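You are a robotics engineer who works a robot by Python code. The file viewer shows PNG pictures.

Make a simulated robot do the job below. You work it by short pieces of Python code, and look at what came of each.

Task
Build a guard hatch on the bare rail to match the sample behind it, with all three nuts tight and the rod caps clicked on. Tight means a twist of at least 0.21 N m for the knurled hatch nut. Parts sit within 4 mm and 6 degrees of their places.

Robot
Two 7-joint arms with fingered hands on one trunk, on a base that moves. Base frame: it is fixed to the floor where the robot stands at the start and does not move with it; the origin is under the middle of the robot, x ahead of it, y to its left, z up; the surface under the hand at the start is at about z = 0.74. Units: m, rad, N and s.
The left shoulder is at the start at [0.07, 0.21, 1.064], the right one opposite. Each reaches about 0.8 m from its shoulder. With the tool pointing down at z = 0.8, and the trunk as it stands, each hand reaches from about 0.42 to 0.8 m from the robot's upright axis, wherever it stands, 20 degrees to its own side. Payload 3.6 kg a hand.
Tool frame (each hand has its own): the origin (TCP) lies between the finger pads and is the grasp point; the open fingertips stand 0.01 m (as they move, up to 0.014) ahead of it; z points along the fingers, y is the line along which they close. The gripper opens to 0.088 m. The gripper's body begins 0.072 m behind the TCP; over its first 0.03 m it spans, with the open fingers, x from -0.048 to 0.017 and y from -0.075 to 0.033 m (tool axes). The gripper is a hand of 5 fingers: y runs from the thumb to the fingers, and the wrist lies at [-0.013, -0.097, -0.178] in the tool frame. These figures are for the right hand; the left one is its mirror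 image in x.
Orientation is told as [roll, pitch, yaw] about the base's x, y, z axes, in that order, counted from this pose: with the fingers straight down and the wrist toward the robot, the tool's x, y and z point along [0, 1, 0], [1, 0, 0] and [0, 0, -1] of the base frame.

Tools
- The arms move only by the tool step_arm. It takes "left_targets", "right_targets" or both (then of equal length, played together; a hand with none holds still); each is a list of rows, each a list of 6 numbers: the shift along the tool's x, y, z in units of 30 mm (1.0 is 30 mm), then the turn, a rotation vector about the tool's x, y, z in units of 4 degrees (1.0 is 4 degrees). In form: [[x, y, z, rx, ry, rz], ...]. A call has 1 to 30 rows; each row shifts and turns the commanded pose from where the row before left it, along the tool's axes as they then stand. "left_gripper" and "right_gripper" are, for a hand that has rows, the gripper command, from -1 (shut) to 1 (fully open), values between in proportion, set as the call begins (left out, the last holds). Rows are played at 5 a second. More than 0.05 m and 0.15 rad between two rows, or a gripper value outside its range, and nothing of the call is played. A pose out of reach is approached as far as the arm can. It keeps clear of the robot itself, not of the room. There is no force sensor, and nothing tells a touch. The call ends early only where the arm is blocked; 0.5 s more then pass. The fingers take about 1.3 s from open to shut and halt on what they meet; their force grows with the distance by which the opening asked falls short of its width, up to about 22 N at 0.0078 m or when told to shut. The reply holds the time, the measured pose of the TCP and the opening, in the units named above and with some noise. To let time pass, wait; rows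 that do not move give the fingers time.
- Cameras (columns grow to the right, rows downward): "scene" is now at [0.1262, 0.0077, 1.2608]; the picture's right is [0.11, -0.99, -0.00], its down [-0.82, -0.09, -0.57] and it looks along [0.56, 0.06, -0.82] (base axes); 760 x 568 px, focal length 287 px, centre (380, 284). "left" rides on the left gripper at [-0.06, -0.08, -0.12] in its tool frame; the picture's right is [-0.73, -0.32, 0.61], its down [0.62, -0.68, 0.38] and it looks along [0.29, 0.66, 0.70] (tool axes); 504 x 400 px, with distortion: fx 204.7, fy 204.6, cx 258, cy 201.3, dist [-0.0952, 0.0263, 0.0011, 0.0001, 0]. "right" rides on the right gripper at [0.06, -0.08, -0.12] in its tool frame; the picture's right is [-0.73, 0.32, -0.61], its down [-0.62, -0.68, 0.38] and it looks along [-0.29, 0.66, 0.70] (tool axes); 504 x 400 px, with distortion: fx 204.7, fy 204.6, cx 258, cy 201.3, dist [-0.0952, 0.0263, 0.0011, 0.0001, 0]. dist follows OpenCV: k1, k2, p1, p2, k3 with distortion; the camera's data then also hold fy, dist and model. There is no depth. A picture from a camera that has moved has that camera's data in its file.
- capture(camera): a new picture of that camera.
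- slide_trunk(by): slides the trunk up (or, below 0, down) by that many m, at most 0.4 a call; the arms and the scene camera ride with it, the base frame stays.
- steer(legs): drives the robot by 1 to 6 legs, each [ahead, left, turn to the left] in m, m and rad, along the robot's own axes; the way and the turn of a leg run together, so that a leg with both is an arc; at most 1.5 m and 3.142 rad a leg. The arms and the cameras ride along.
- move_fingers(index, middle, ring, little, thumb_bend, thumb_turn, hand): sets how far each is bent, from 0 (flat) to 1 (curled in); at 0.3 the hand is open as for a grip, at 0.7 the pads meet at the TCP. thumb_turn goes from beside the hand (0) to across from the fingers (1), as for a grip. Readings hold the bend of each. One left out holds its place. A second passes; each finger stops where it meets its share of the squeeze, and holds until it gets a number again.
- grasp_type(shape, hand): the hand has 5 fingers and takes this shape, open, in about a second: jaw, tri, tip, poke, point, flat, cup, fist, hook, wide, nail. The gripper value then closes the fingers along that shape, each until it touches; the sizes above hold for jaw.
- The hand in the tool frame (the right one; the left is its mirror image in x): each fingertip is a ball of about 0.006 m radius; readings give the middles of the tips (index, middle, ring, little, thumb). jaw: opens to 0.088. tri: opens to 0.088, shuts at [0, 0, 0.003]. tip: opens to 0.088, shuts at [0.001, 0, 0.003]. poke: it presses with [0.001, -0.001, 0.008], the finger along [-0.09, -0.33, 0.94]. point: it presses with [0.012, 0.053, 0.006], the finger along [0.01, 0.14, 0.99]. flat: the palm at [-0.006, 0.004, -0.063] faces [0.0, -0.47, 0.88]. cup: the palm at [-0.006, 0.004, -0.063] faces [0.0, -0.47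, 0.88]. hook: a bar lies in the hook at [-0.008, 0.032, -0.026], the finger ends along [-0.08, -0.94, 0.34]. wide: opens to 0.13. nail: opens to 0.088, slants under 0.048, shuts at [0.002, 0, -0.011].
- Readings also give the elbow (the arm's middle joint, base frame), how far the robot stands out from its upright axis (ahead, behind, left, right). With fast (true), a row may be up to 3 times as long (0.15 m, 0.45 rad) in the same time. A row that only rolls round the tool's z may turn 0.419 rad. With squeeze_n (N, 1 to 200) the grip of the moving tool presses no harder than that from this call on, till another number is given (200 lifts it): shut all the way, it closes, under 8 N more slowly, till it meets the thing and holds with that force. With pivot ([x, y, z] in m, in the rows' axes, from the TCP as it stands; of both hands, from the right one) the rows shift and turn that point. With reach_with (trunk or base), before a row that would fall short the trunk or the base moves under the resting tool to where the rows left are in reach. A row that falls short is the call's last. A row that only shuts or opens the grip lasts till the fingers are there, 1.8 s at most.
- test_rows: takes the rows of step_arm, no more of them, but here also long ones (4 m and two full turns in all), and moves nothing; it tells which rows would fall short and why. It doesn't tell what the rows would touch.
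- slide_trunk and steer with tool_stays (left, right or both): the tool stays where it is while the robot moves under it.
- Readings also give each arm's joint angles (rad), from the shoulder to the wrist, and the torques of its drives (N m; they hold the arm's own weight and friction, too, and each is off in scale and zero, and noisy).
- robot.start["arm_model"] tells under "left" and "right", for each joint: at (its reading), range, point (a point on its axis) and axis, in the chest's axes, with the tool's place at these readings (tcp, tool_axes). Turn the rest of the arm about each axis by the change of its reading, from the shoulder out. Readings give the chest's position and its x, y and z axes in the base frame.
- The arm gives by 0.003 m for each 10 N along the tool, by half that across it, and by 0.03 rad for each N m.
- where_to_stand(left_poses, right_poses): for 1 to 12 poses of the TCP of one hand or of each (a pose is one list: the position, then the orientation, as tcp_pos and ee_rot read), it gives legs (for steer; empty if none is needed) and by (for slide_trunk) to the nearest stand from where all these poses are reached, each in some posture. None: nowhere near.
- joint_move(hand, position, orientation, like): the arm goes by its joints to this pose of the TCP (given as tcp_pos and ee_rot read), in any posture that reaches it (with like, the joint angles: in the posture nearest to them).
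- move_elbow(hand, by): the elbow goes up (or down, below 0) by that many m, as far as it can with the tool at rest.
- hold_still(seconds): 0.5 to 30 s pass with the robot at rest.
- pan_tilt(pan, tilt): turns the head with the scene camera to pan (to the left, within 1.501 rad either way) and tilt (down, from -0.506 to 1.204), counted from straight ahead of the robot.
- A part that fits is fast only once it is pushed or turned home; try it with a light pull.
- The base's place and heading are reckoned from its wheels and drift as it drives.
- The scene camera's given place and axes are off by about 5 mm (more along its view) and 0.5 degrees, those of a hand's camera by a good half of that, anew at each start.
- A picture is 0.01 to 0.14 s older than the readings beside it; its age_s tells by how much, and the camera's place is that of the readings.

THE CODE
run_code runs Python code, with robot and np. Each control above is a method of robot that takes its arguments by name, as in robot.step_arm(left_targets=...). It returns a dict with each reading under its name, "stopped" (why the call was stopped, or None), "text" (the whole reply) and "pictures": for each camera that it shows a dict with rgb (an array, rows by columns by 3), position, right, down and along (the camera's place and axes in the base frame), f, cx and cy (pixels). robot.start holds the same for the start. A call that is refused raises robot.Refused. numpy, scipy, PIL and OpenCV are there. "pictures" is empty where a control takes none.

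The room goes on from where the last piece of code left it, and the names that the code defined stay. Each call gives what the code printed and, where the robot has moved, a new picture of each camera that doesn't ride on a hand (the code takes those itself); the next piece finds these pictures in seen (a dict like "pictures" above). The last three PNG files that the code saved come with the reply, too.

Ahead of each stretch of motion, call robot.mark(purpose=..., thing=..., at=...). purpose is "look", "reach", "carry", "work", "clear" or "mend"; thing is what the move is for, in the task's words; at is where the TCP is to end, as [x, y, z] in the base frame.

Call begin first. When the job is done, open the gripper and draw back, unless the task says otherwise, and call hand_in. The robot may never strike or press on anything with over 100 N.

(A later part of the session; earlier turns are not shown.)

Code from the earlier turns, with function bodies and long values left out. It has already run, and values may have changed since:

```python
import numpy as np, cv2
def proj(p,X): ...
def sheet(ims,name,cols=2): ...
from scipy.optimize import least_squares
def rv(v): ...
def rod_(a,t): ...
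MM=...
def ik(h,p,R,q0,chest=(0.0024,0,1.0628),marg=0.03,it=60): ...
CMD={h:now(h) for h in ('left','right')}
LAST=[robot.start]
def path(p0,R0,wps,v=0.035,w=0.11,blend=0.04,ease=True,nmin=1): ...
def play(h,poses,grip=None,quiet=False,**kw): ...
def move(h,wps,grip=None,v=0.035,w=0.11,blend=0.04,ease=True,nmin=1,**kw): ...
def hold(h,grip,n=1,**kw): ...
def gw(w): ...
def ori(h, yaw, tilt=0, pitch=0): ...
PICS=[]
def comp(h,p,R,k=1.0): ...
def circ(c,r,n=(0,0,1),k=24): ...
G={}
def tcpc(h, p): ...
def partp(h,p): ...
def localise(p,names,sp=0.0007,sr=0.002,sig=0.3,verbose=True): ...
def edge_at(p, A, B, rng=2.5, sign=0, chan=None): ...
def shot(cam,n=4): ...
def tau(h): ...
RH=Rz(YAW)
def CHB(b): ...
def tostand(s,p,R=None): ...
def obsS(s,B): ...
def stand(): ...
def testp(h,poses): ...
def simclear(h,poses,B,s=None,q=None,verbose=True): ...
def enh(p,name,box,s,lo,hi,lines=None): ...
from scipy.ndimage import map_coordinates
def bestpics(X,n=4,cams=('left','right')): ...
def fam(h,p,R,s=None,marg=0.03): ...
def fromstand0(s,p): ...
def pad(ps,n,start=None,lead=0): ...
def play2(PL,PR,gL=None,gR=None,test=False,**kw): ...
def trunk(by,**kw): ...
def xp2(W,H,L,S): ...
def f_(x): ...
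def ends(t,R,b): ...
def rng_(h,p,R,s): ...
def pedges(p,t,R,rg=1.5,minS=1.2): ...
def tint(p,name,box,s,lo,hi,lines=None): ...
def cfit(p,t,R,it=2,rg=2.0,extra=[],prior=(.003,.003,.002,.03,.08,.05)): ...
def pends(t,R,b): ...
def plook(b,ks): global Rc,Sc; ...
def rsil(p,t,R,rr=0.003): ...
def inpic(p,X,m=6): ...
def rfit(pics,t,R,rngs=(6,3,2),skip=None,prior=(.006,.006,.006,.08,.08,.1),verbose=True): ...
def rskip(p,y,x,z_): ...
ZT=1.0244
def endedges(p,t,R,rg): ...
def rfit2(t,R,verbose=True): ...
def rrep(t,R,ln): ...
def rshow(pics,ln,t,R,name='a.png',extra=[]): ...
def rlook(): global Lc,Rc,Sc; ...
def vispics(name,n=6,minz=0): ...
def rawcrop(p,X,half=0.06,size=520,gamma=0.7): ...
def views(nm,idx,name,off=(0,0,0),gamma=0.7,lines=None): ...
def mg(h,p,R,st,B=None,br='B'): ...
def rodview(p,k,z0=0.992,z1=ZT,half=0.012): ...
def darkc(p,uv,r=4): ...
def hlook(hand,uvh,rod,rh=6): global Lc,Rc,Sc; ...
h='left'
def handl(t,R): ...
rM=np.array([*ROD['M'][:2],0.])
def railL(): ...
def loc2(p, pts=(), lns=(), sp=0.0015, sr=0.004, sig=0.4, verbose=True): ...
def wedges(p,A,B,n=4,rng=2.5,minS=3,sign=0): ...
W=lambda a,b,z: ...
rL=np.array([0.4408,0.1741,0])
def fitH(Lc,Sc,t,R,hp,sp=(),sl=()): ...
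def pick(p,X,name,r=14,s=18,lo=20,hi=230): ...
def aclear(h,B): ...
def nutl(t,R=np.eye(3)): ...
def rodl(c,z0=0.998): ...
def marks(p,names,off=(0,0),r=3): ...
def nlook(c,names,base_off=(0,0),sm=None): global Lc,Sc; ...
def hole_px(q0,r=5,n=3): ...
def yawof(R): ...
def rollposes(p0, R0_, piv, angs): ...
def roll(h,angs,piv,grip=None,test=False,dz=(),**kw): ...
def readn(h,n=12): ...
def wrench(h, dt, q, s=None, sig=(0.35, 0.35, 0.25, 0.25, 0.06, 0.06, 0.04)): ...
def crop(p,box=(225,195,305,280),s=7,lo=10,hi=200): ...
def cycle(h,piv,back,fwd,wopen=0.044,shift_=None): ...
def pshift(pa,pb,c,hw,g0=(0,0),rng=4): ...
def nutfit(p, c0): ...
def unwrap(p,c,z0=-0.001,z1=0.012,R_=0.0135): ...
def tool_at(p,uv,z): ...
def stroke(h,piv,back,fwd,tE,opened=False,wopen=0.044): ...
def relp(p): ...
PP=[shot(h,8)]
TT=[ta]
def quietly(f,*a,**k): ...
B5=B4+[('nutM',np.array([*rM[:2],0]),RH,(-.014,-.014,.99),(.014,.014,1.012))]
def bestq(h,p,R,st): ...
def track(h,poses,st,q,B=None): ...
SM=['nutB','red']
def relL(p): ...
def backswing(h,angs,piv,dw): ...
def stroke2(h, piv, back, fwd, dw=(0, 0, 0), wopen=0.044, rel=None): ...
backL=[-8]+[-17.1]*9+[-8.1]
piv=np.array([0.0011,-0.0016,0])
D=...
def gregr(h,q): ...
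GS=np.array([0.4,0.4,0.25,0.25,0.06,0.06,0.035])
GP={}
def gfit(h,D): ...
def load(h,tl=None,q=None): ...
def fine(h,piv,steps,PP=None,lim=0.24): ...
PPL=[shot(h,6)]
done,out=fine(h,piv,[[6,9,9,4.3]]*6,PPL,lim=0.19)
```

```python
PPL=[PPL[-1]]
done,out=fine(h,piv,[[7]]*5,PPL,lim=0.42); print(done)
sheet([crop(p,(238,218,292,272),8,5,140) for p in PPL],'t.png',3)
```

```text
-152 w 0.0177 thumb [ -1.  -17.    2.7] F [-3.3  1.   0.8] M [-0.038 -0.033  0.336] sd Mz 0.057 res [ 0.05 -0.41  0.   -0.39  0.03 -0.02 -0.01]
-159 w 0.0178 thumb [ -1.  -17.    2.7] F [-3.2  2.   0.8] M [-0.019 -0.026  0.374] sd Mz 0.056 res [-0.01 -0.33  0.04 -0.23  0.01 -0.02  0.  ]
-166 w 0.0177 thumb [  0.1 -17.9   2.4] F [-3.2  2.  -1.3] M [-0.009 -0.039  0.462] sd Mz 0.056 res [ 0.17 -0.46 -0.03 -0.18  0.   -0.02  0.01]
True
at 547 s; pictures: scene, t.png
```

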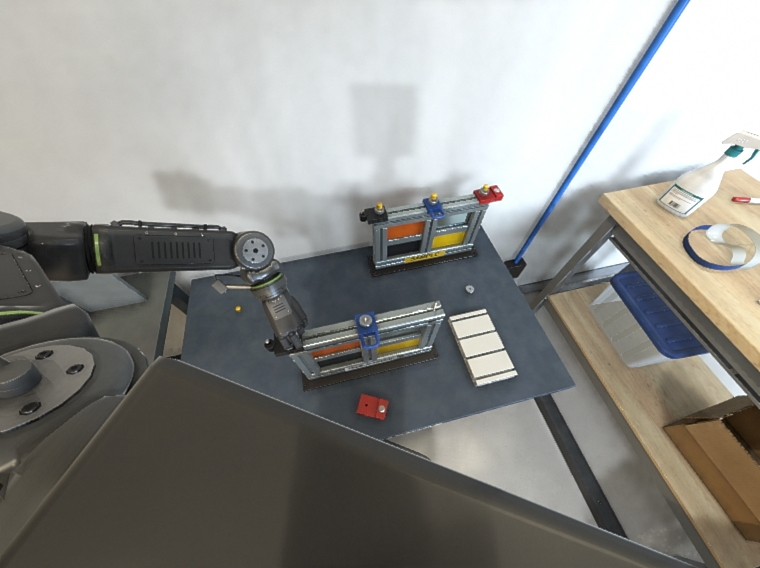

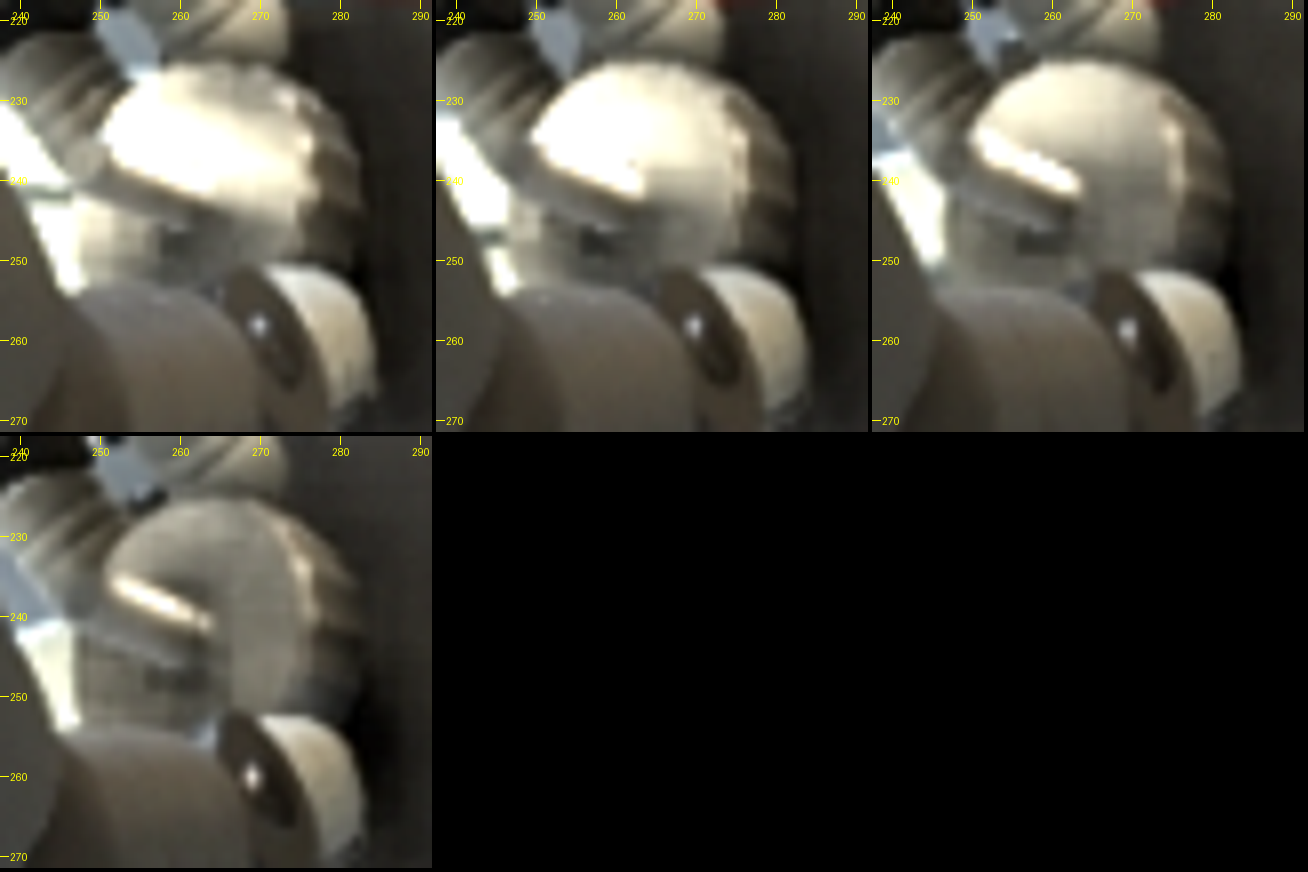

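```python
tl=tau(h); ql=LAST[0][h+'_joint angles']
robot.mark(purpose='clear',thing='nut',at=[float(rL[0]),float(rL[1]),1.06])
r=hold(h,gw(0.044),2,quiet=True); wrench(h,tl-tau(h),ql)
B6=B5+[('nutL',np.array([*rL[:2],0]),RH,(-.014,-.014,.99),(.014,.014,1.012))]; B6n=[b for b in B6 if b[0]!='table']
c1=np.array([0.6987,0.2322,0.752]); c2=np.array([0.7137,0.3833,0.752]); c3=np.array([0.3006,0.4069,0.752]); s=stand()
for tz in (0.26,0.22,0.18,0.14):
    st=(s[0],s[1],s[2],tz)
    print(tz,'cap1',[(y,mg(h,c1,ori(h,y),st,B6n)) for y in (-10,-30,-50,-70,-90)],'\n     cap2',[(y,mg(h,c2,ori(h,y),st,B6n)) for y in (10,-10,-30,-50,-70)],'\n     L',[(y,mg(h,rL+[0,0,1.04],ori(h,y),st)) for y in (-100,-120,-140)],'M',[(y,mg(h,rM+[0,0,1.04],ori(h,y),st)) for y in (-100,-120,-140)])
```

```text
F [-3.2  1.9 -1.3] M [ 0.006 -0.048  0.445] sd Mz 0.056 res [ 0.23 -0.49 -0.04 -0.08 -0.01 -0.02  0.01]
0.26 cap1 [(-10, '1.01/61'), (-30, '0.90/65'), (-50, '0.68/80'), (-70, '--'), (-90, '--')] 
     cap2 [(10, '0.79/125'), (-10, '0.64/133'), (-30, '--'), (-50, '--'), (-70, '--')] 
     L [(-100, '0.10'), (-120, '0.20'), (-140, '0.25')] M [(-100, '0.18'), (-120, '0.30'), (-140, '0.43')]
0.22 cap1 [(-10, '0.98/75'), (-30, '1.12/89'), (-50, '0.95/100'), (-70, '0.69/102'), (-90, '--')] 
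     cap2 [(10, '1.03/143'), (-10, '0.92/152'), (-30, '0.70/107'), (-50, '--'), (-70, '--')] 
     L [(-100, '0.05'), (-120, '0.15'), (-140, '0.15')] M [(-100, '0.13'), (-120, '0.26'), (-140, '0.39')]
0.18 cap1 [(-10, '0.91/80'), (-30, '1.18/100'), (-50, '1.03/115'), (-70, '0.87/118'), (-90, '0.52/87')] 
     cap2 [(10, '1.01/149'), (-10, '1.12/151'), (-30, '0.94/143'), (-50, '0.65/130'), (-70, '--')] 
     L [(-100, '--'), (-120, '0.13'), (-140, '0.05')] M [(-100, '0.11'), (-120, '0.24'), (-140, '0.37')]
0.14 cap1 [(-10, '0.86/83'), (-30, '1.04/104'), (-50, '1.05/120'), (-70, '0.89/113'), (-90, '0.58/95')] 
     cap2 [(10, '0.96/149'), (-10, '1.15/151'), (-30, '1.11/147'), (-50, '0.68/126'), (-70, '0.43/99')] 
     L [(-100, '--'), (-120, '0.05'), (-140, '--')] M [(-100, '0.11'), (-120, '0.24'), (-140, '0.36')]
at 549 s; pictures: scene
```

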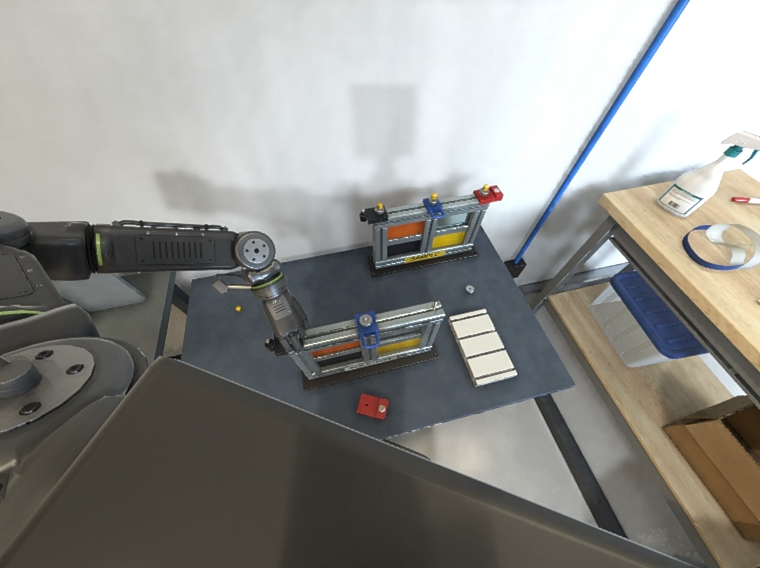

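```python
Rn=ori(h,-50); p0,R0_=CMD[h]; e0=np.array([-0.0065,0.004,0.001])
P1=path(p0,R0_,[(p0+[0,0,0.045],R0_),(np.array([0.58,0.21,1.05]),ori(h,-115)),(c1+[0,0,0.123]-e0,Rn)],v=0.042,w=0.145,blend=0.04)
print(len(P1),testp(h,P1)); q1=simclear(h,P1,B6n)
```

```text
17 every row is in reach
[(0, 0.23, 45, 'palm/rodL'), (0, 0.2, 70, 'palm/rodL'), (0, 0.24, 75, 'palm/rodL'), (0, 0.28, 82, 'palm/hinge'), (0, 0.32, 91, 'palm/hinge'), (0, 0.36, 102, 'palm/hinge'), (0, 0.41, 116, 'palm/hinge'), (0, 0.47, 127, 'palm/hinge'), (0, 0.57, 131, 'palm/hinge'), (0, 0.52, 136, 'palm/hinge'), (0, 0.45, 129, 'cam/hinge'), (0, 0.38, 116, 'cam/hinge'), (0, 0.31, 106, 'cam/hinge'), (0, 0.28, 102, 'cam/hinge'), (0, 0.29, 103, 'cam/hinge'), (0, 0.35, 109, 'cam/hinge'), (0, 0.41, 113, 'cam/hinge')] 
 q [ 0.64  1.11 -1.42  1.06  2.45 -0.25 -1.14]
at 549 s; pictures: scene
```

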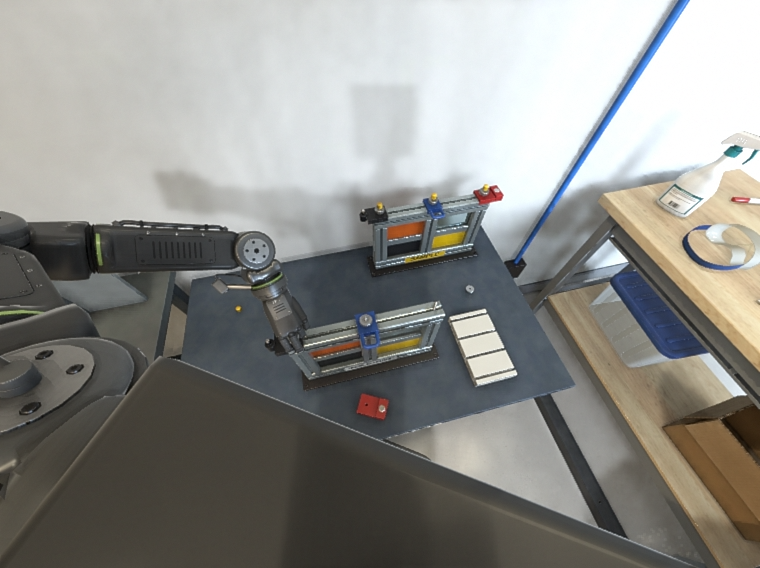

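```python
robot.mark(purpose='reach',thing='rod cap',at=[float(x) for x in c1])
r=play(h,P1[:3],quiet=True); r=play(h,P1[3:],gw(0.036)); aclear(h,B6n)
pHi=shot(h,8)
r=trunk(-0.075); aclear(h,B6n)
Lc=shot(h,10); Sc=localise(shot('scene',8),SM)
q=proj(Lc,c1)[0]; enh(Lc,'l.png',(q[0]-30,q[1]-30,q[0]+30,q[1]+30),14,10,230,lines=[circ([c1[0],c1[1],0.741],0.008),circ([c1[0],c1[1],0.757],0.008)])
```

```text
left t=554.3 stop: None p [0.6984 0.2317 0.8746] err mm [-6.8  3.5  0.6] rot err deg [-0.23 -0.1  -0.02] w 0.0362 bend [0.54, 0.54, 0.95, 0.96, 0.54, 1.0]
    q [0.688, 1.161, -1.506, 1.14, 2.545, -0.209, -1.196] tau [7.82, 8.62, 4.2, -0.87, 0.15, 0.17, 0.06] elbow [0.4601, 0.4046, 1.2651] chest z 1.3812
left arm clearance 104 mm cam/hinge
t 555.8 None chest z 1.3087
left [0.7038 0.2282 0.7996] [  0.01  -0.18 -49.99]
right [ 0.135  -0.503   1.2339] [  8.12   0.07 -35.5 ]
left arm clearance 114 mm cam/hinge
loc scene 2 [-0.  -0.1  0. ] [-0.01  0.01 -0.06] res [0.1 0.1]
at 556 s; pictures: scene, l.png
```

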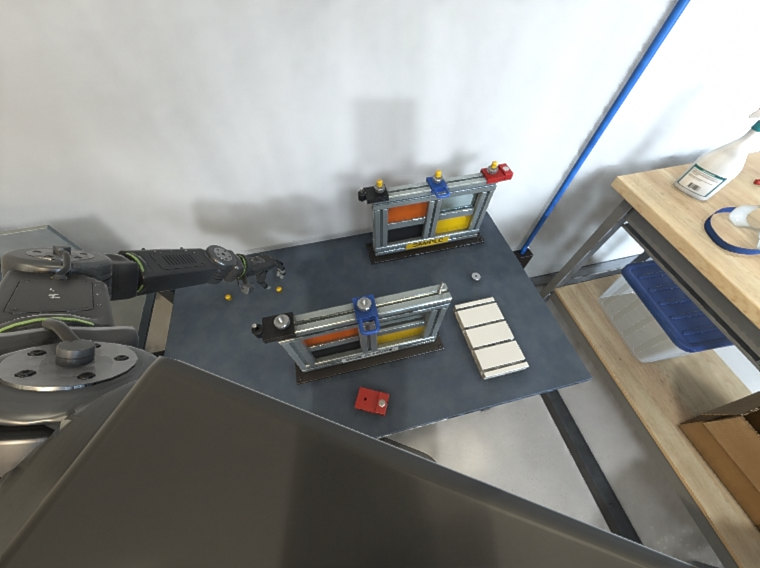

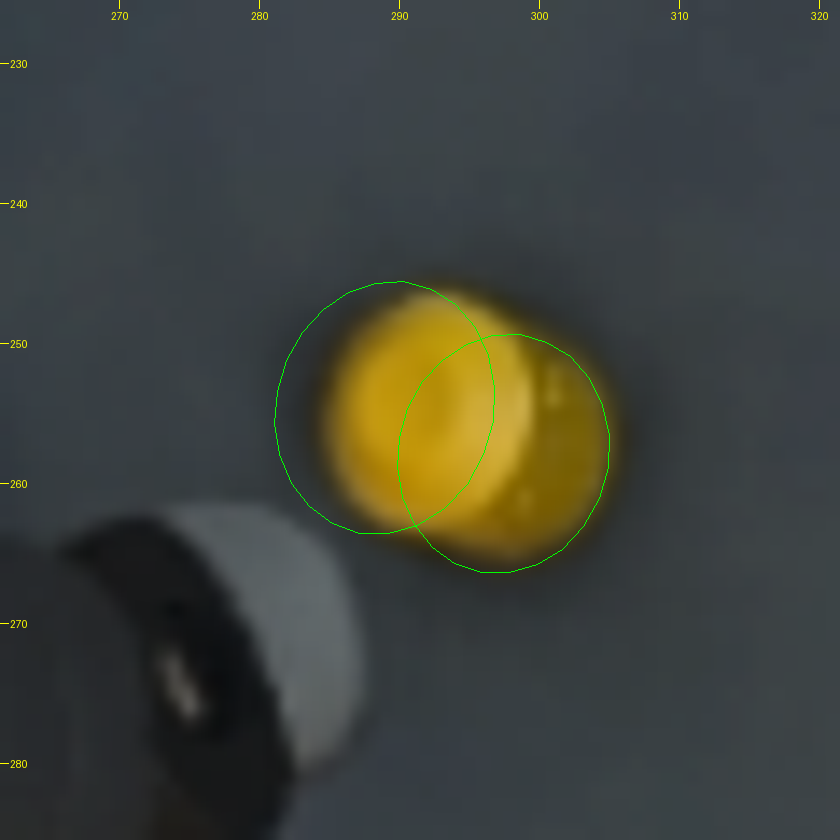

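```python
def capl(t,R=np.eye(3),hs=0.011,ht=0.014,r=0.0075): return [t+circ(np.zeros(3),r)@R.T,t+circ(np.array([0,0,hs]),r)@R.T,t+circ(np.array([0,0,ht]),0.003)@R.T]
def ymask(p):
    a=p['rgb'].astype(np.float32); return ((a[...,0]+a[...,1])/2-a[...,2])/((a[...,0]+a[...,1])/2+a[...,2]+10)
def capsil(p,t,R=np.eye(3),hs=0.011,ht=0.014,r=0.0075,n=16):
    # points of the model's surface
    P_=[circ(np.array([0,0,z]),r,k=32) for z in (0,hs)]+[circ(np.array([0,0,hs+(ht-hs)*np.sin(a)]),r*np.cos(a),k=32) for a in (0.4,0.8,1.2)]
    return proj(p,t+np.vstack(P_)@R.T)
def capobs(p,c,rad):
    # support of the yellow blob in 16 directions
    m=ymask(p); u0,v0=c; U,V=np.meshgrid(np.arange(u0-rad,u0+rad,0.1),np.arange(v0-rad,v0+rad,0.1))
    a=p['rgb'].astype(np.float32); y=map_coordinates((a[...,0]+a[...,1])/2-a[...,2],[V,U],order=1)
    from scipy.ndimage import grey_dilation
    loc=grey_dilation(y,size=(35,35)); bg=np.percentile(y,20); k=(y-bg>0.5*(loc-bg))&(loc-bg>25)
    A=np.arange(16)*np.pi/8; return np.array([(U[k]*np.cos(t)+V[k]*np.sin(t)).max() for t in A]),k
A16=np.arange(16)*np.pi/8; D16=np.c_[np.cos(A16),np.sin(A16)]
obs=[(p,capobs(p,proj(p,c1-[0,0,0.004])[0],rad)[0]) for p,rad in ((Lc,17),(pHi,12))]
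def f(x): return np.concatenate([(capsil(p,np.array([x[0]+(x[5] if i else 0),x[1]+(x[6] if i else 0),0.741]),np.eye(3),x[2],x[3],x[4])@D16.T).max(0)-o for i,(p,o) in enumerate(obs)]+[[(x[3]-x[2]-0.003)/0.004,x[5]/0.003,x[6]/0.003]])
s_=least_squares(f,[c1[0],c1[1],0.011,0.014,0.0075,0,0],x_scale=0.001); print(np.round(s_.x*1000,1),np.round(s_.fun,1))
tc=np.array([s_.x[0],s_.x[1],0.741])
enh(Lc,'l.png',(q[0]-20,q[1]-20,q[0]+20,q[1]+20),16,10,230,lines=capl(tc,np.eye(3),*s_.x[2:5]))
```

```text
[698.1 231.6  10.6  13.6   7.3   1.4  -1. ] [-0.2 -0.2 -0.1 -0.  -0.2 -0.2 -0.1 -0.1 -0.  -0.   0.  -0.2 -0.4 -0.1  0.1 -0.1 -0.  -0.   0.1  0.4  0.4 -0.2  0.1  0.1 -0.   0.2  0.4  0.2 -0.  -0.2  0.4
  0.3  0.   0.5 -0.3]
at 556 s; pictures: l.png
```

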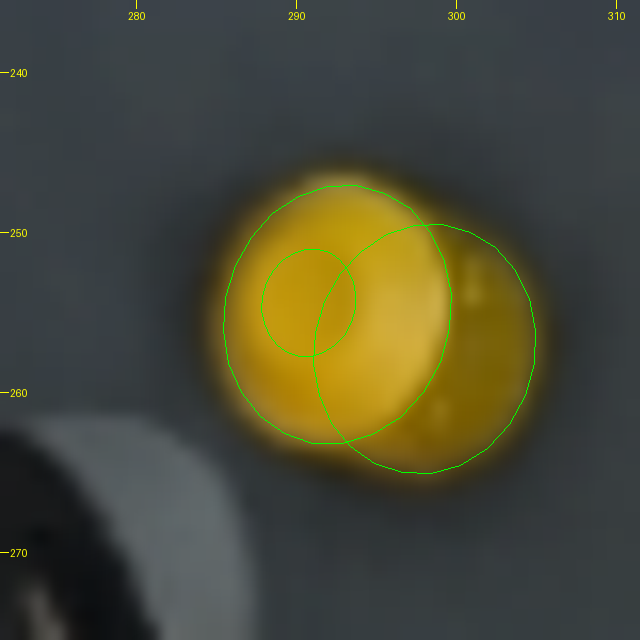

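```python
Xs=np.array([0.761,-0.108,1.02])
bp=bestpics(Xs,300); cand=[]
for b in bp:
    p=PICS[b[1]]; q=proj(p,Xs)[0].astype(int); m=ymask(p)[q[1]-6:q[1]+7,q[0]-6:q[0]+7]
    if (m>0.35).sum()>12 and all(np.linalg.norm(np.array(b[4])-a[4])>0.02 for a in cand): cand.append(b)
print(cand[:8])
sheet([rawcrop(PICS[b[1]],Xs,0.035,420) for b in cand[:6]],'t.png',3)
```

```text
[(0.295, 35, 'right', [79.0, 61.0], [0.57, -0.33, 1.06]), (0.399, 137, 'right', [377.0, 57.0], [0.39, -0.02, 1.12]), (0.407, 142, 'right', [368.0, 67.0], [0.37, -0.01, 1.1]), (0.412, 98, 'left', [220.0, 135.0], [0.51, 0.16, 1.21]), (0.419, 49, 'right', [311.0, 49.0], [0.35, -0.19, 1.07]), (0.419, 203, 'left', [202.0, 40.0], [0.35, -0.05, 1.09]), (0.422, 168, 'right', [344.0, 74.0], [0.35, -0.0, 1.06]), (0.424, 64, 'right', [325.0, 57.0], [0.35, -0.2, 1.05])]
at 556 s; pictures: t.png
```

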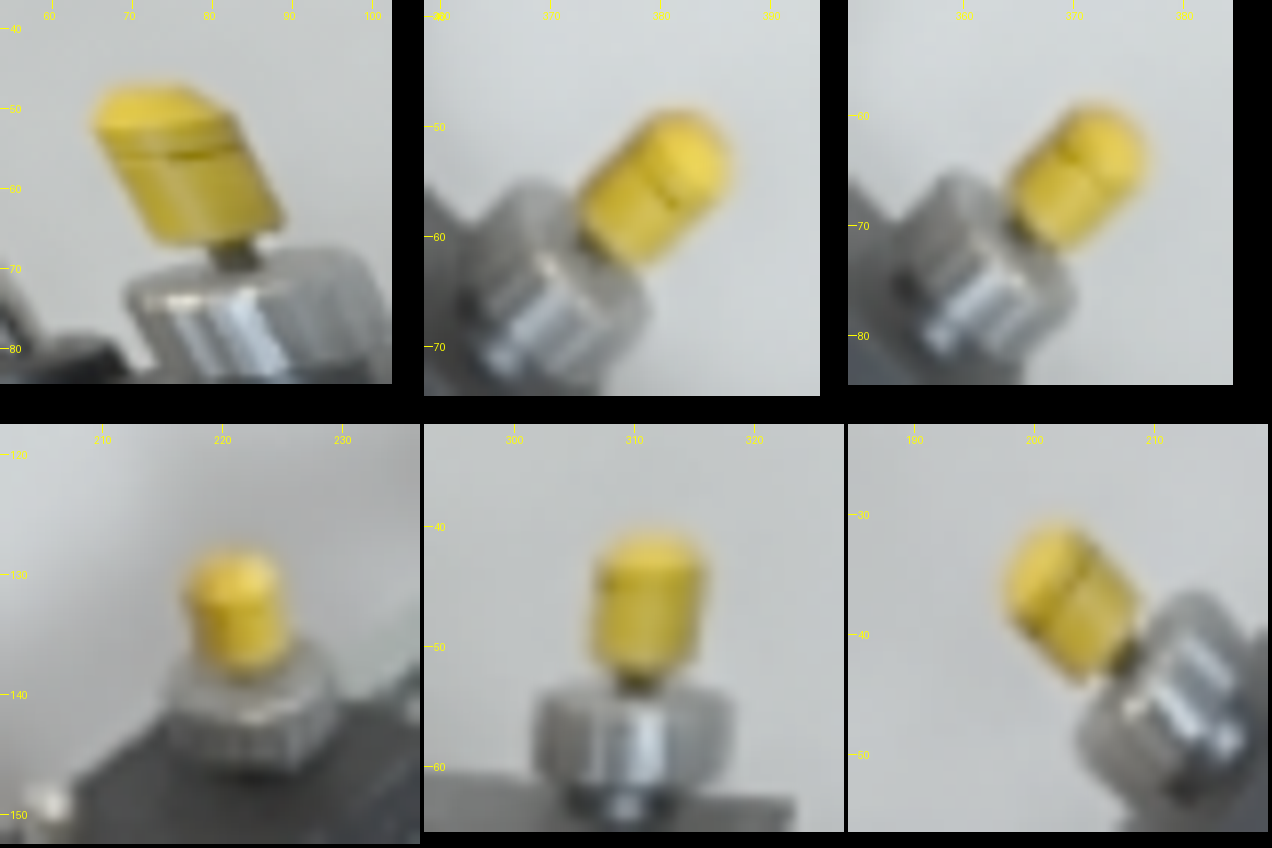

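```python
g=np.array([tc[0],tc[1],0.7508]); pc,Rc_=comp(h,g,Rn)
r=move(h,[(pc+[0,0,0.025],Rc_),(pc,Rc_)],gw(0.030),v=0.015,blend=0.01); aclear(h,B6n); load(h)
Lc=shot(h,8); pt,Rt=tcpc(h,Lc)
def capfit1(p,t0,z=None,R=np.eye(3),rad=17,use=None):
    o=capobs(p,proj(p,t0+R@[0,0,0.007])[0],rad)[0]; use=np.arange(16) if use is None else np.array(use)
    f=lambda x:((capsil(p,np.array([x[0],x[1],t0[2]]),R,0.0108,0.0138,0.0073)@D16.T).max(0)-o)[use]
    s_=least_squares(f,t0[:2],x_scale=0.001,loss='soft_l1',f_scale=0.5); print('res',np.round(s_.fun,1)); return np.array([*s_.x,t0[2]])
tc=capfit1(Lc,tc,rad=19); print(tc,Rt.T@(tc-pt),r['left_fingertips'])
enh(Lc,'l.png',(225,200,305,290),9,10,200,lines=capl(tc))
```

```text
left t=557.2 stop: None p [0.6996 0.2322 0.7496] err mm [-5.4  4.1 -0.6] rot err deg [-0.22  0.11  0.02] w 0.0284 bend [0.56, 0.56, 0.95, 0.96, 0.57, 1.0]
    q [0.461, 0.955, -1.143, 0.846, 2.438, -0.337, -1.314] tau [7.46, 9.09, 3.58, -0.94, 0.18, 0.16, 0.02] elbow [0.4466, 0.3754, 1.1345] chest z 1.3071
left arm clearance 97 mm elbow/hinge
F [0.5 0.2 1. ] M [-0.026 -0.009  0.04 ] sd Mz 0.062 res [-0.31 -0.06  0.18 -0.11  0.06 -0.   -0.03]
res [ 0.   0.1  0.1  0.1  0.  -0.1 -0.2 -0.1  0.2  0.2  0.4  0.1 -0.3 -0.2  0.1  0.1]
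[0.6985 0.2322 0.741 ] [-0.0007 -0.0007  0.0086] [[-0.007, 0.021, 0.0032], [0.0085, 0.0204, 0.0036], [0.0209, -0.0059, -0.0468], [0.0304, -0.0073, -0.0523], [0.0, -0.0226, 0.0014]]
at 557 s; pictures: scene, l.png
```

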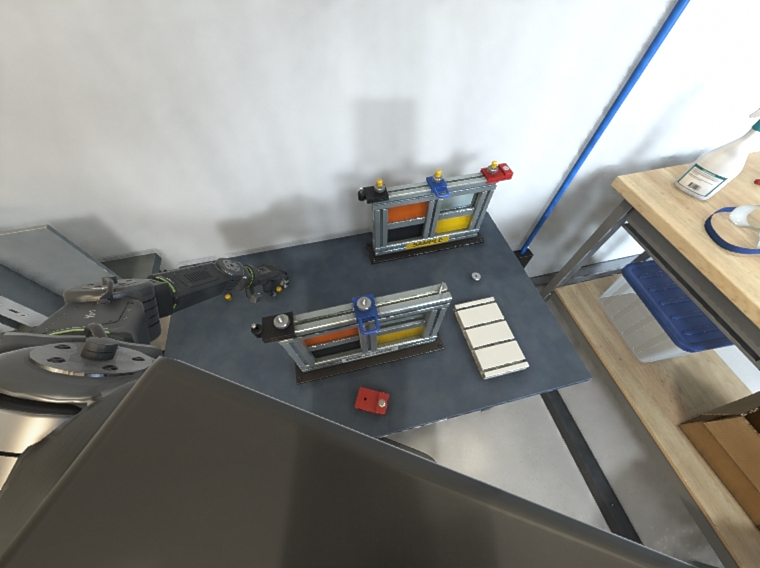

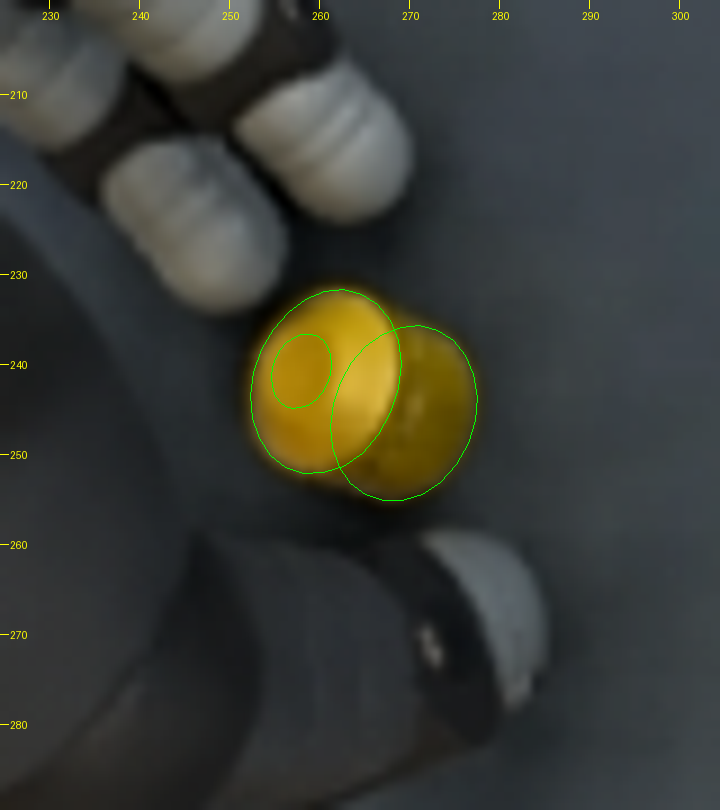

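```python
p0,R0_=CMD[h]
r=play(h,[(p0+[0,0,0.0006],R0_)]*6,-1,squeeze_n=7); print(r['left_fingertips'])
Lc=shot(h,8); pt,Rt=tcpc(h,Lc)
tc=capfit1(Lc,tc,rad=19,use=[0,1,7,8,9,10,11,12,13,14,15]); print(tc,Rt.T@(tc-pt))
enh(Lc,'l.png',(225,200,305,290),9,10,200,lines=capl(tc))
```

```text
left t=559.8 stop: None p [0.6994 0.2321 0.7499] err mm [-5.6  4.  -1. ] rot err deg [-0.15  0.    0.04] w 0.0085 bend [0.7, 0.66, 1.0, 1.0, 0.64, 1.0]
    q [0.461, 0.958, -1.147, 0.853, 2.438, -0.332, -1.311] tau [7.99, 9.24, 3.38, -0.73, 0.25, 0.08, 0.07] elbow [0.4466, 0.3754, 1.1345] chest z 1.3071
[[-0.0069, 0.0059, 0.0029], [0.0073, 0.0101, 0.0032], [0.0211, -0.0055, -0.0538], [0.0296, -0.0061, -0.0581], [0.0007, -0.0118, 0.0017]]
res [-1.4 -1.7 -0.4 -1.6 -1.3  0.4  0.2 -0.5 -1.6  0.2  0.2]
[0.701 0.231 0.741] [0.0005 0.0019 0.0089]
at 560 s; pictures: scene, l.png
```

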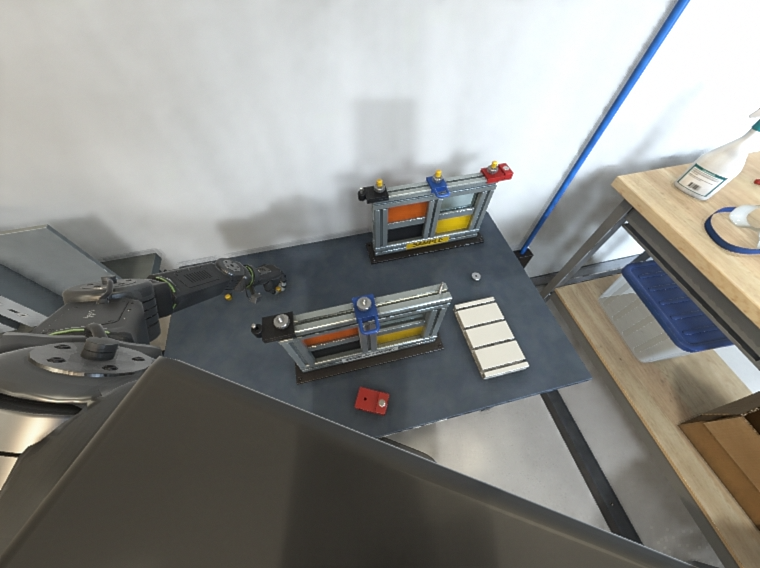

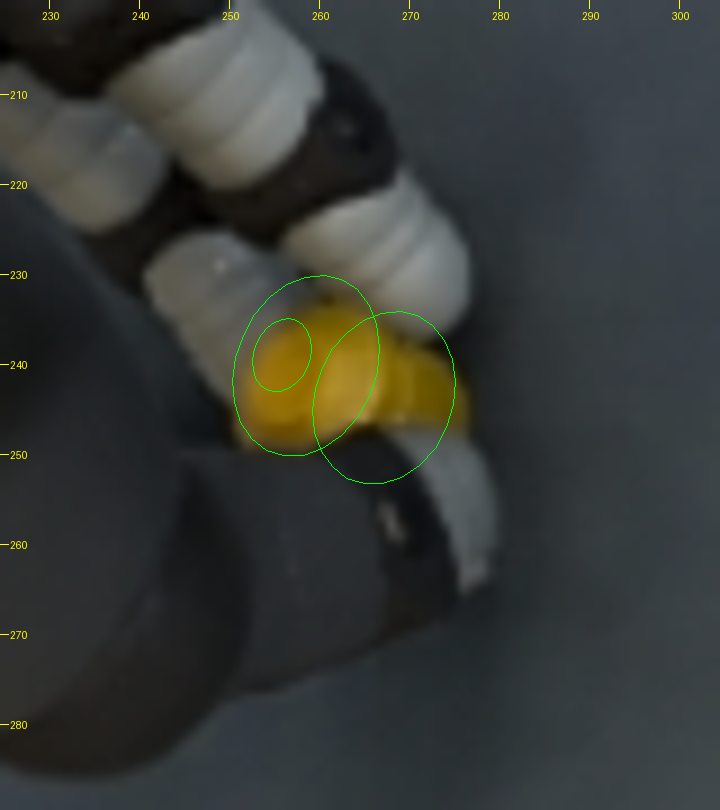

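```python
G[h]=(np.array([0.0015,-0.0013,0.0089]),Rt.T@np.eye(3))
Rm=ori(h,-104); p0,R0_=CMD[h]; e0=np.array([-0.0062,0.0038,0.0015])
tgt=rM+[0,0,ZT+0.0075]-Rm@G[h][0]
P2=path(p0,R0_,[(p0+[0,0,0.04],R0_),(np.array([0.62,0.13,1.06]),ori(h,-88)),(tgt-e0+[0.03,0.01,0.02],Rm),(tgt-e0,Rm)],v=0.042,w=0.145,blend=0.06)
print(len(P2),testp(h,P2)); q2=simclear(h,P2,B6n)
```

```text
15 every row is in reach
[(0, 0.52, 108, 'fore/hinge'), (0, 0.65, 114, 'cam/hinge'), (0, 0.77, 98, 'cam/hinge'), (0, 0.87, 90, 'cam/hinge'), (0, 0.94, 88, 'cam/hinge'), (0, 0.84, 99, 'cam/hinge'), (0, 0.74, 120, 'cam/hinge'), (0, 0.63, 143, 'cam/hinge'), (0, 0.57, 156, 'cam/hinge'), (0, 0.53, 147, 'palm/hinge'), (0, 0.43, 134, 'palm/top'), (0, 0.35, 109, 'palm/rodM'), (0, 0.28, 87, 'palm/rodM'), (0, 0.23, 67, 'palm/rodM'), (0, 0.21, 57, 'palm/rodM')] 
 q [ 1.08  1.21 -1.37  2.31  1.35 -0.85 -0.14]
at 560 s; pictures: scene
```

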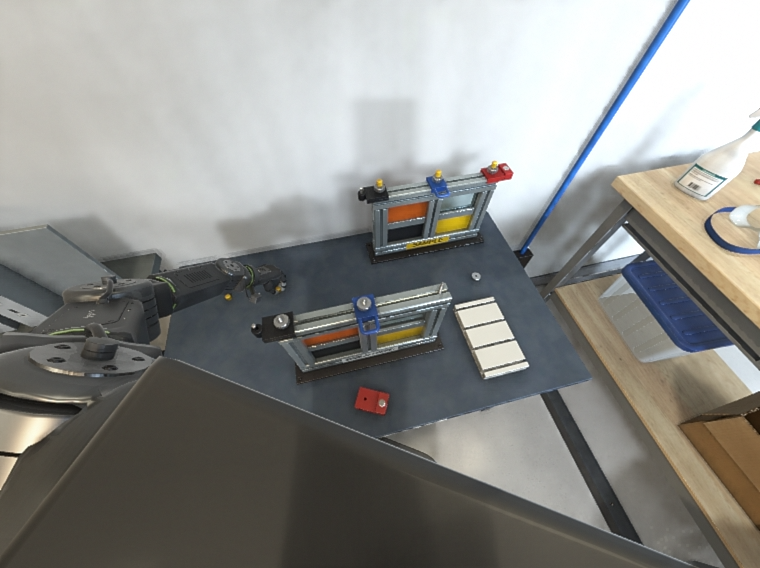

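```python
robot.mark(purpose='carry',thing='rod cap',at=[float(rM[0]),float(rM[1]),1.023])
r=play(h,P2); print(r['left_fingertips']); load(h)
def caplook(c,names=('red','scrR')):
    global Lc,Sc
    Lc=shot(h,10); Sc=localise(shot('scene',12),SM,verbose=False)
    if names: Lc=loc2(Lc,marks(Lc,names),sp=0.001,sr=0.002)
    t,R=partp(h,Lc); print(np.round((t-c)*1000,1))
    ln=capl(t,R)+[circ(c+[0,0,ZT],0.003),circ(c+[0,0,1.0108],0.003),circ(c+[0,0,1.0108],0.013)]
    enh(Lc,'l.png',(238,218,310,278),13,10,200,lines=ln)
    q=proj(Sc,t)[0]; enh(Sc,'s.png',(q[0]-16,q[1]-15,q[0]+16,q[1]+17),24,15,220,lines=ln); return t,R
t,R=caplook(rM)
```

```text
left t=564.1 stop: None p [0.4315 0.0138 1.0408] err mm [-7.1  4.3  1.5] rot err deg [-0.19  0.05 -0.1 ] w 0.0058 bend [0.7, 0.66, 1.0, 1.0, 0.66, 1.0]
    q [1.143, 1.234, -1.447, 2.344, 1.34, -0.822, -0.112] tau [7.16, 3.35, 5.23, 0.85, 0.16, 0.51, 0.01] elbow [0.4901, 0.402, 1.2562] chest z 1.3066
[[-0.007, 0.0047, 0.0031], [0.0082, 0.0102, 0.003], [0.0205, -0.004, -0.0553], [0.0304, -0.0044, -0.0589], [0.0004, -0.0102, 0.0021]]
F [-0.3  0.1  0.3] M [-0.059 -0.013  0.105] sd Mz 0.068 res [-0.6   0.65  0.1  -0.06  0.02  0.04 -0.02]
red [430.1 244.9] [ 1.7 -0.5]
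scrR [305.7 207.8] [0.9 0.2]
loc2 left [ 1.  -0.7  0.1] [-0.09 -0.09 -0.01] res [-0.2  0.3 -0.1 -0.3]
part [0.4343 0.0138 1.0322] [  0.02  -0.25 -54.16]
[   0.2   -0.4 1032.2]
at 564 s; pictures: scene, l.png, s.png
```

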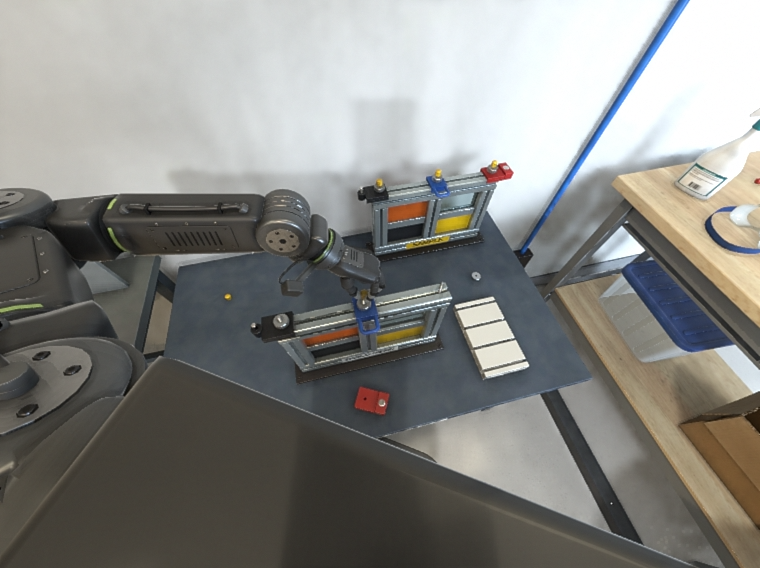

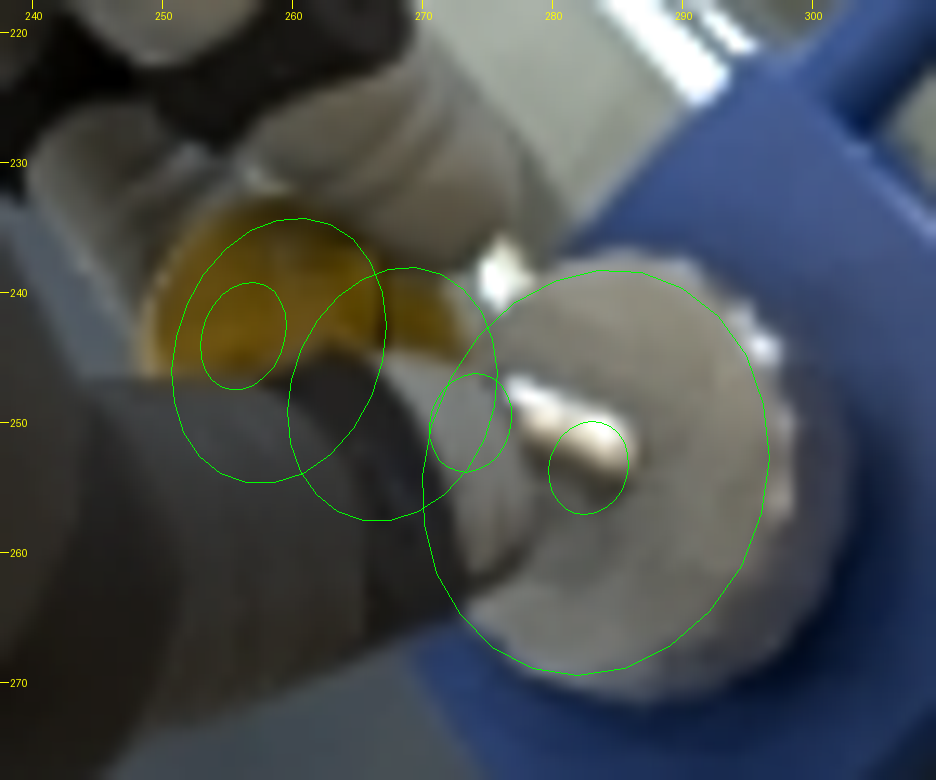

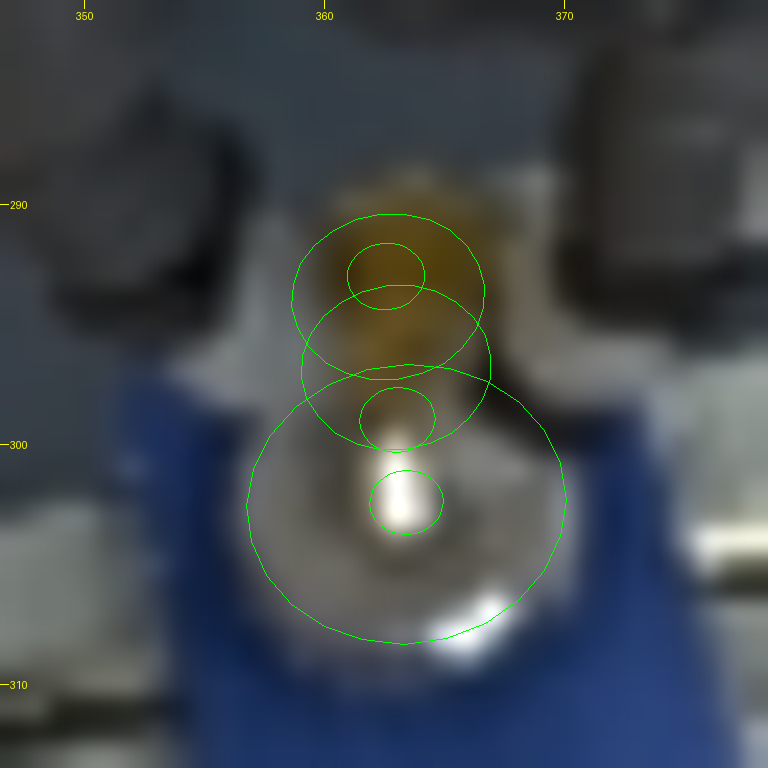

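```python
def nutedge(p,c,z=1.0108,r=0.0133,angs=None,rng=2.5):
    o=[]
    for a in angs:
        A,B=[c+[r*np.cos(np.radians(a+d)),r*np.sin(np.radians(a+d)),z] for d in (-9,9)]; e=edge_at(p,A,B,rng)
        if e is not None and e[1]>2: o.append((A,B,e[0]))
    return o
enh(Lc,'l.png',(240,222,308,276),14,10,200)
enh(Sc,'s.png',(350,283,377,313),28,15,200)
print(capobs(Lc,(260,242),17)[0].round(1)); print(capobs(Sc,(363,293),7)[0].round(1))
```

```text
[ 273.5  346.1  366.1  330.8  246.4  131.9   -2.3 -135.9 -248.6 -322.3 -344.6 -313.4 -232.2 -114.9   22.3  159.6]
[ 369.1  453.8  469.9  416.6  299.9  138.8  -43.5 -219.1 -360.3 -444.6 -460.9 -406.3 -289.5 -128.    54.4  229.2]
at 564 s; pictures: l.png, s.png
```

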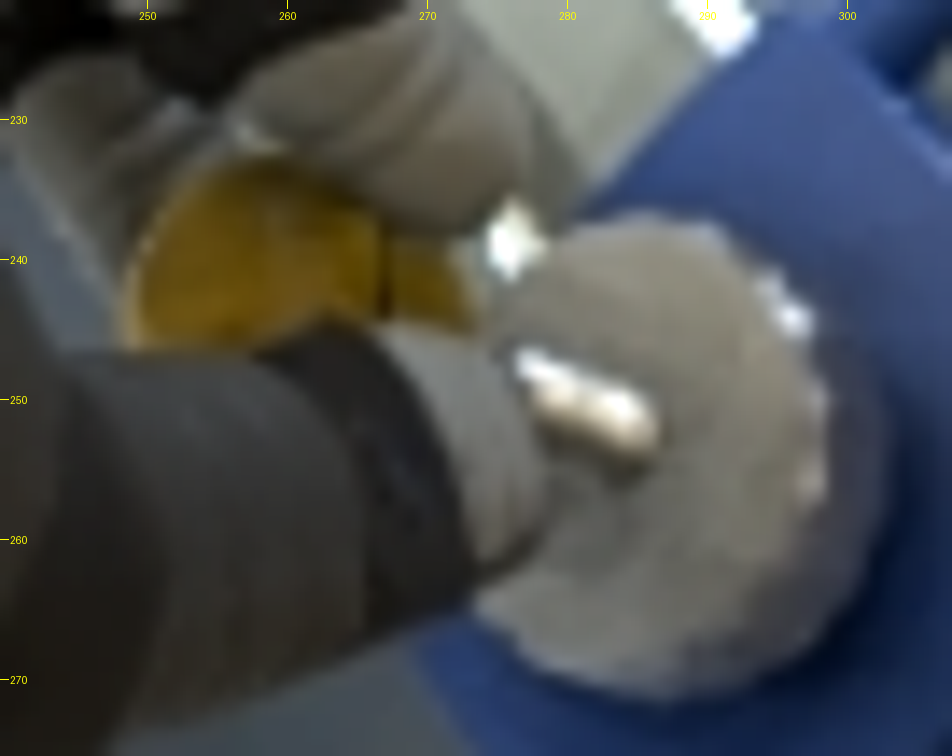

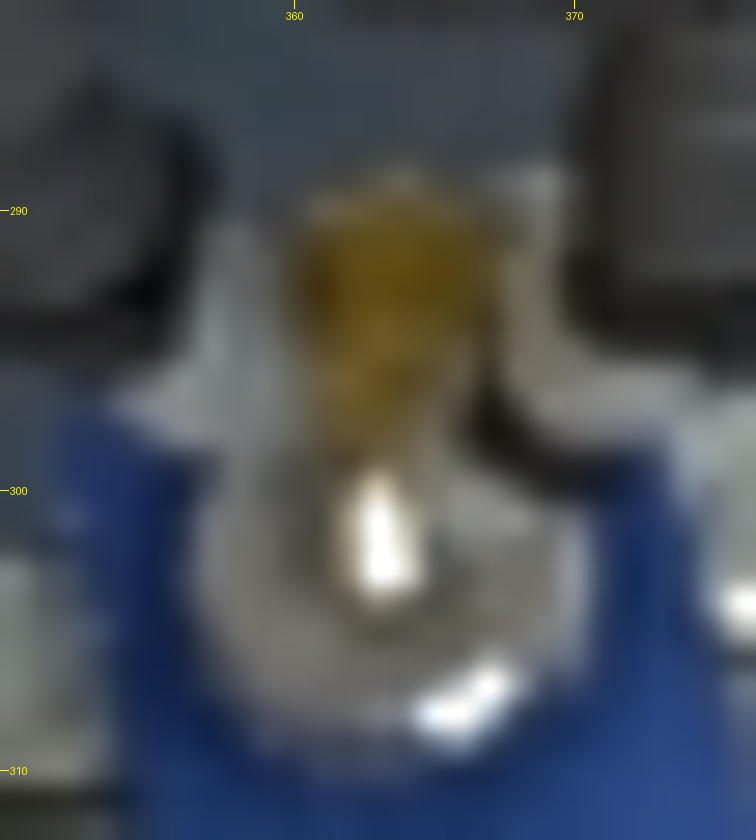

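```python
pts=quietly(marks,Lc,['red','scrR'])+[(rM+[0,0,1.0108],(283.8,252.5))]*3
Lc=loc2(Lc,pts,sp=0.0015,sr=0.003)
def capfit2(views,t,R=np.eye(3),tilt=False):
    obs=[(p,capobs(p,c,rad)[0],np.array(use),w) for p,c,rad,use,w in views]
    def f(x):
        R_=rv([x[3],x[4],0])@R
        return np.concatenate([w*((capsil(p,x[:3],R_,0.0108,0.0138,0.0073)@D16.T).max(0)-o)[use] for p,o,use,w in obs]+[[(x[2]-t[2])/0.004,x[3]/(0.1 if tilt else 0.01),x[4]/(0.1 if tilt else 0.01)]])
    s_=least_squares(f,np.r_[t,0,0],x_scale=[.001]*3+[.01]*2); print('cap',np.round(s_.x[:3],4),'tilt',np.round(np.degrees(s_.x[3:]),1),'res',np.round(s_.fun,1)); return s_.x[:3],rv([s_.x[3],s_.x[4],0])@R
V=[(Lc,(260,242),17,[0,8,9,10,11],1),(Sc,(363,293),7,[10,11,12,13],0.8)]
t1,_=capfit2(V,t); t2,R2=capfit2(V,t,tilt=True)
print(np.round((t1-rM)*1000,1),np.round((t2-rM)*1000,1)); pt,Rt=tcpc(h,Lc); print(Rt.T@(t1-pt))
ln=capl(t1)+[circ(rM+[0,0,ZT],0.003),circ(rM+[0,0,1.0108],0.003),circ(rM+[0,0,1.0108],0.013)]
enh(Lc,'l.png',(238,218,310,278),11,10,200,lines=ln); enh(Sc,'s.png',(350,283,377,313),20,15,200,lines=ln)
```

```text
loc2 left [ 2.3 -0.4  0.7] [-0.11  0.02 -0.05] res [-0.1  0.   0.2 -0.4 -0.   0.  -0.   0.  -0.   0. ]
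cap [0.4357 0.0112 1.0327] tilt [-0.  0.] res [-0.2 -0.2  0.  -0.2  0.1  0.1  0.   0.1  0.2  0.1 -0.   0. ]
cap [0.4357 0.0112 1.0327] tilt [-0.1  0.1] res [-0.2 -0.2  0.  -0.2  0.1  0.1  0.   0.1  0.2  0.1 -0.   0. ]
[   1.6   -3.  1032.7] [   1.6   -3.  1032.7]
[0.0024 0.0013 0.009 ]
at 564 s; pictures: l.png, s.png
```

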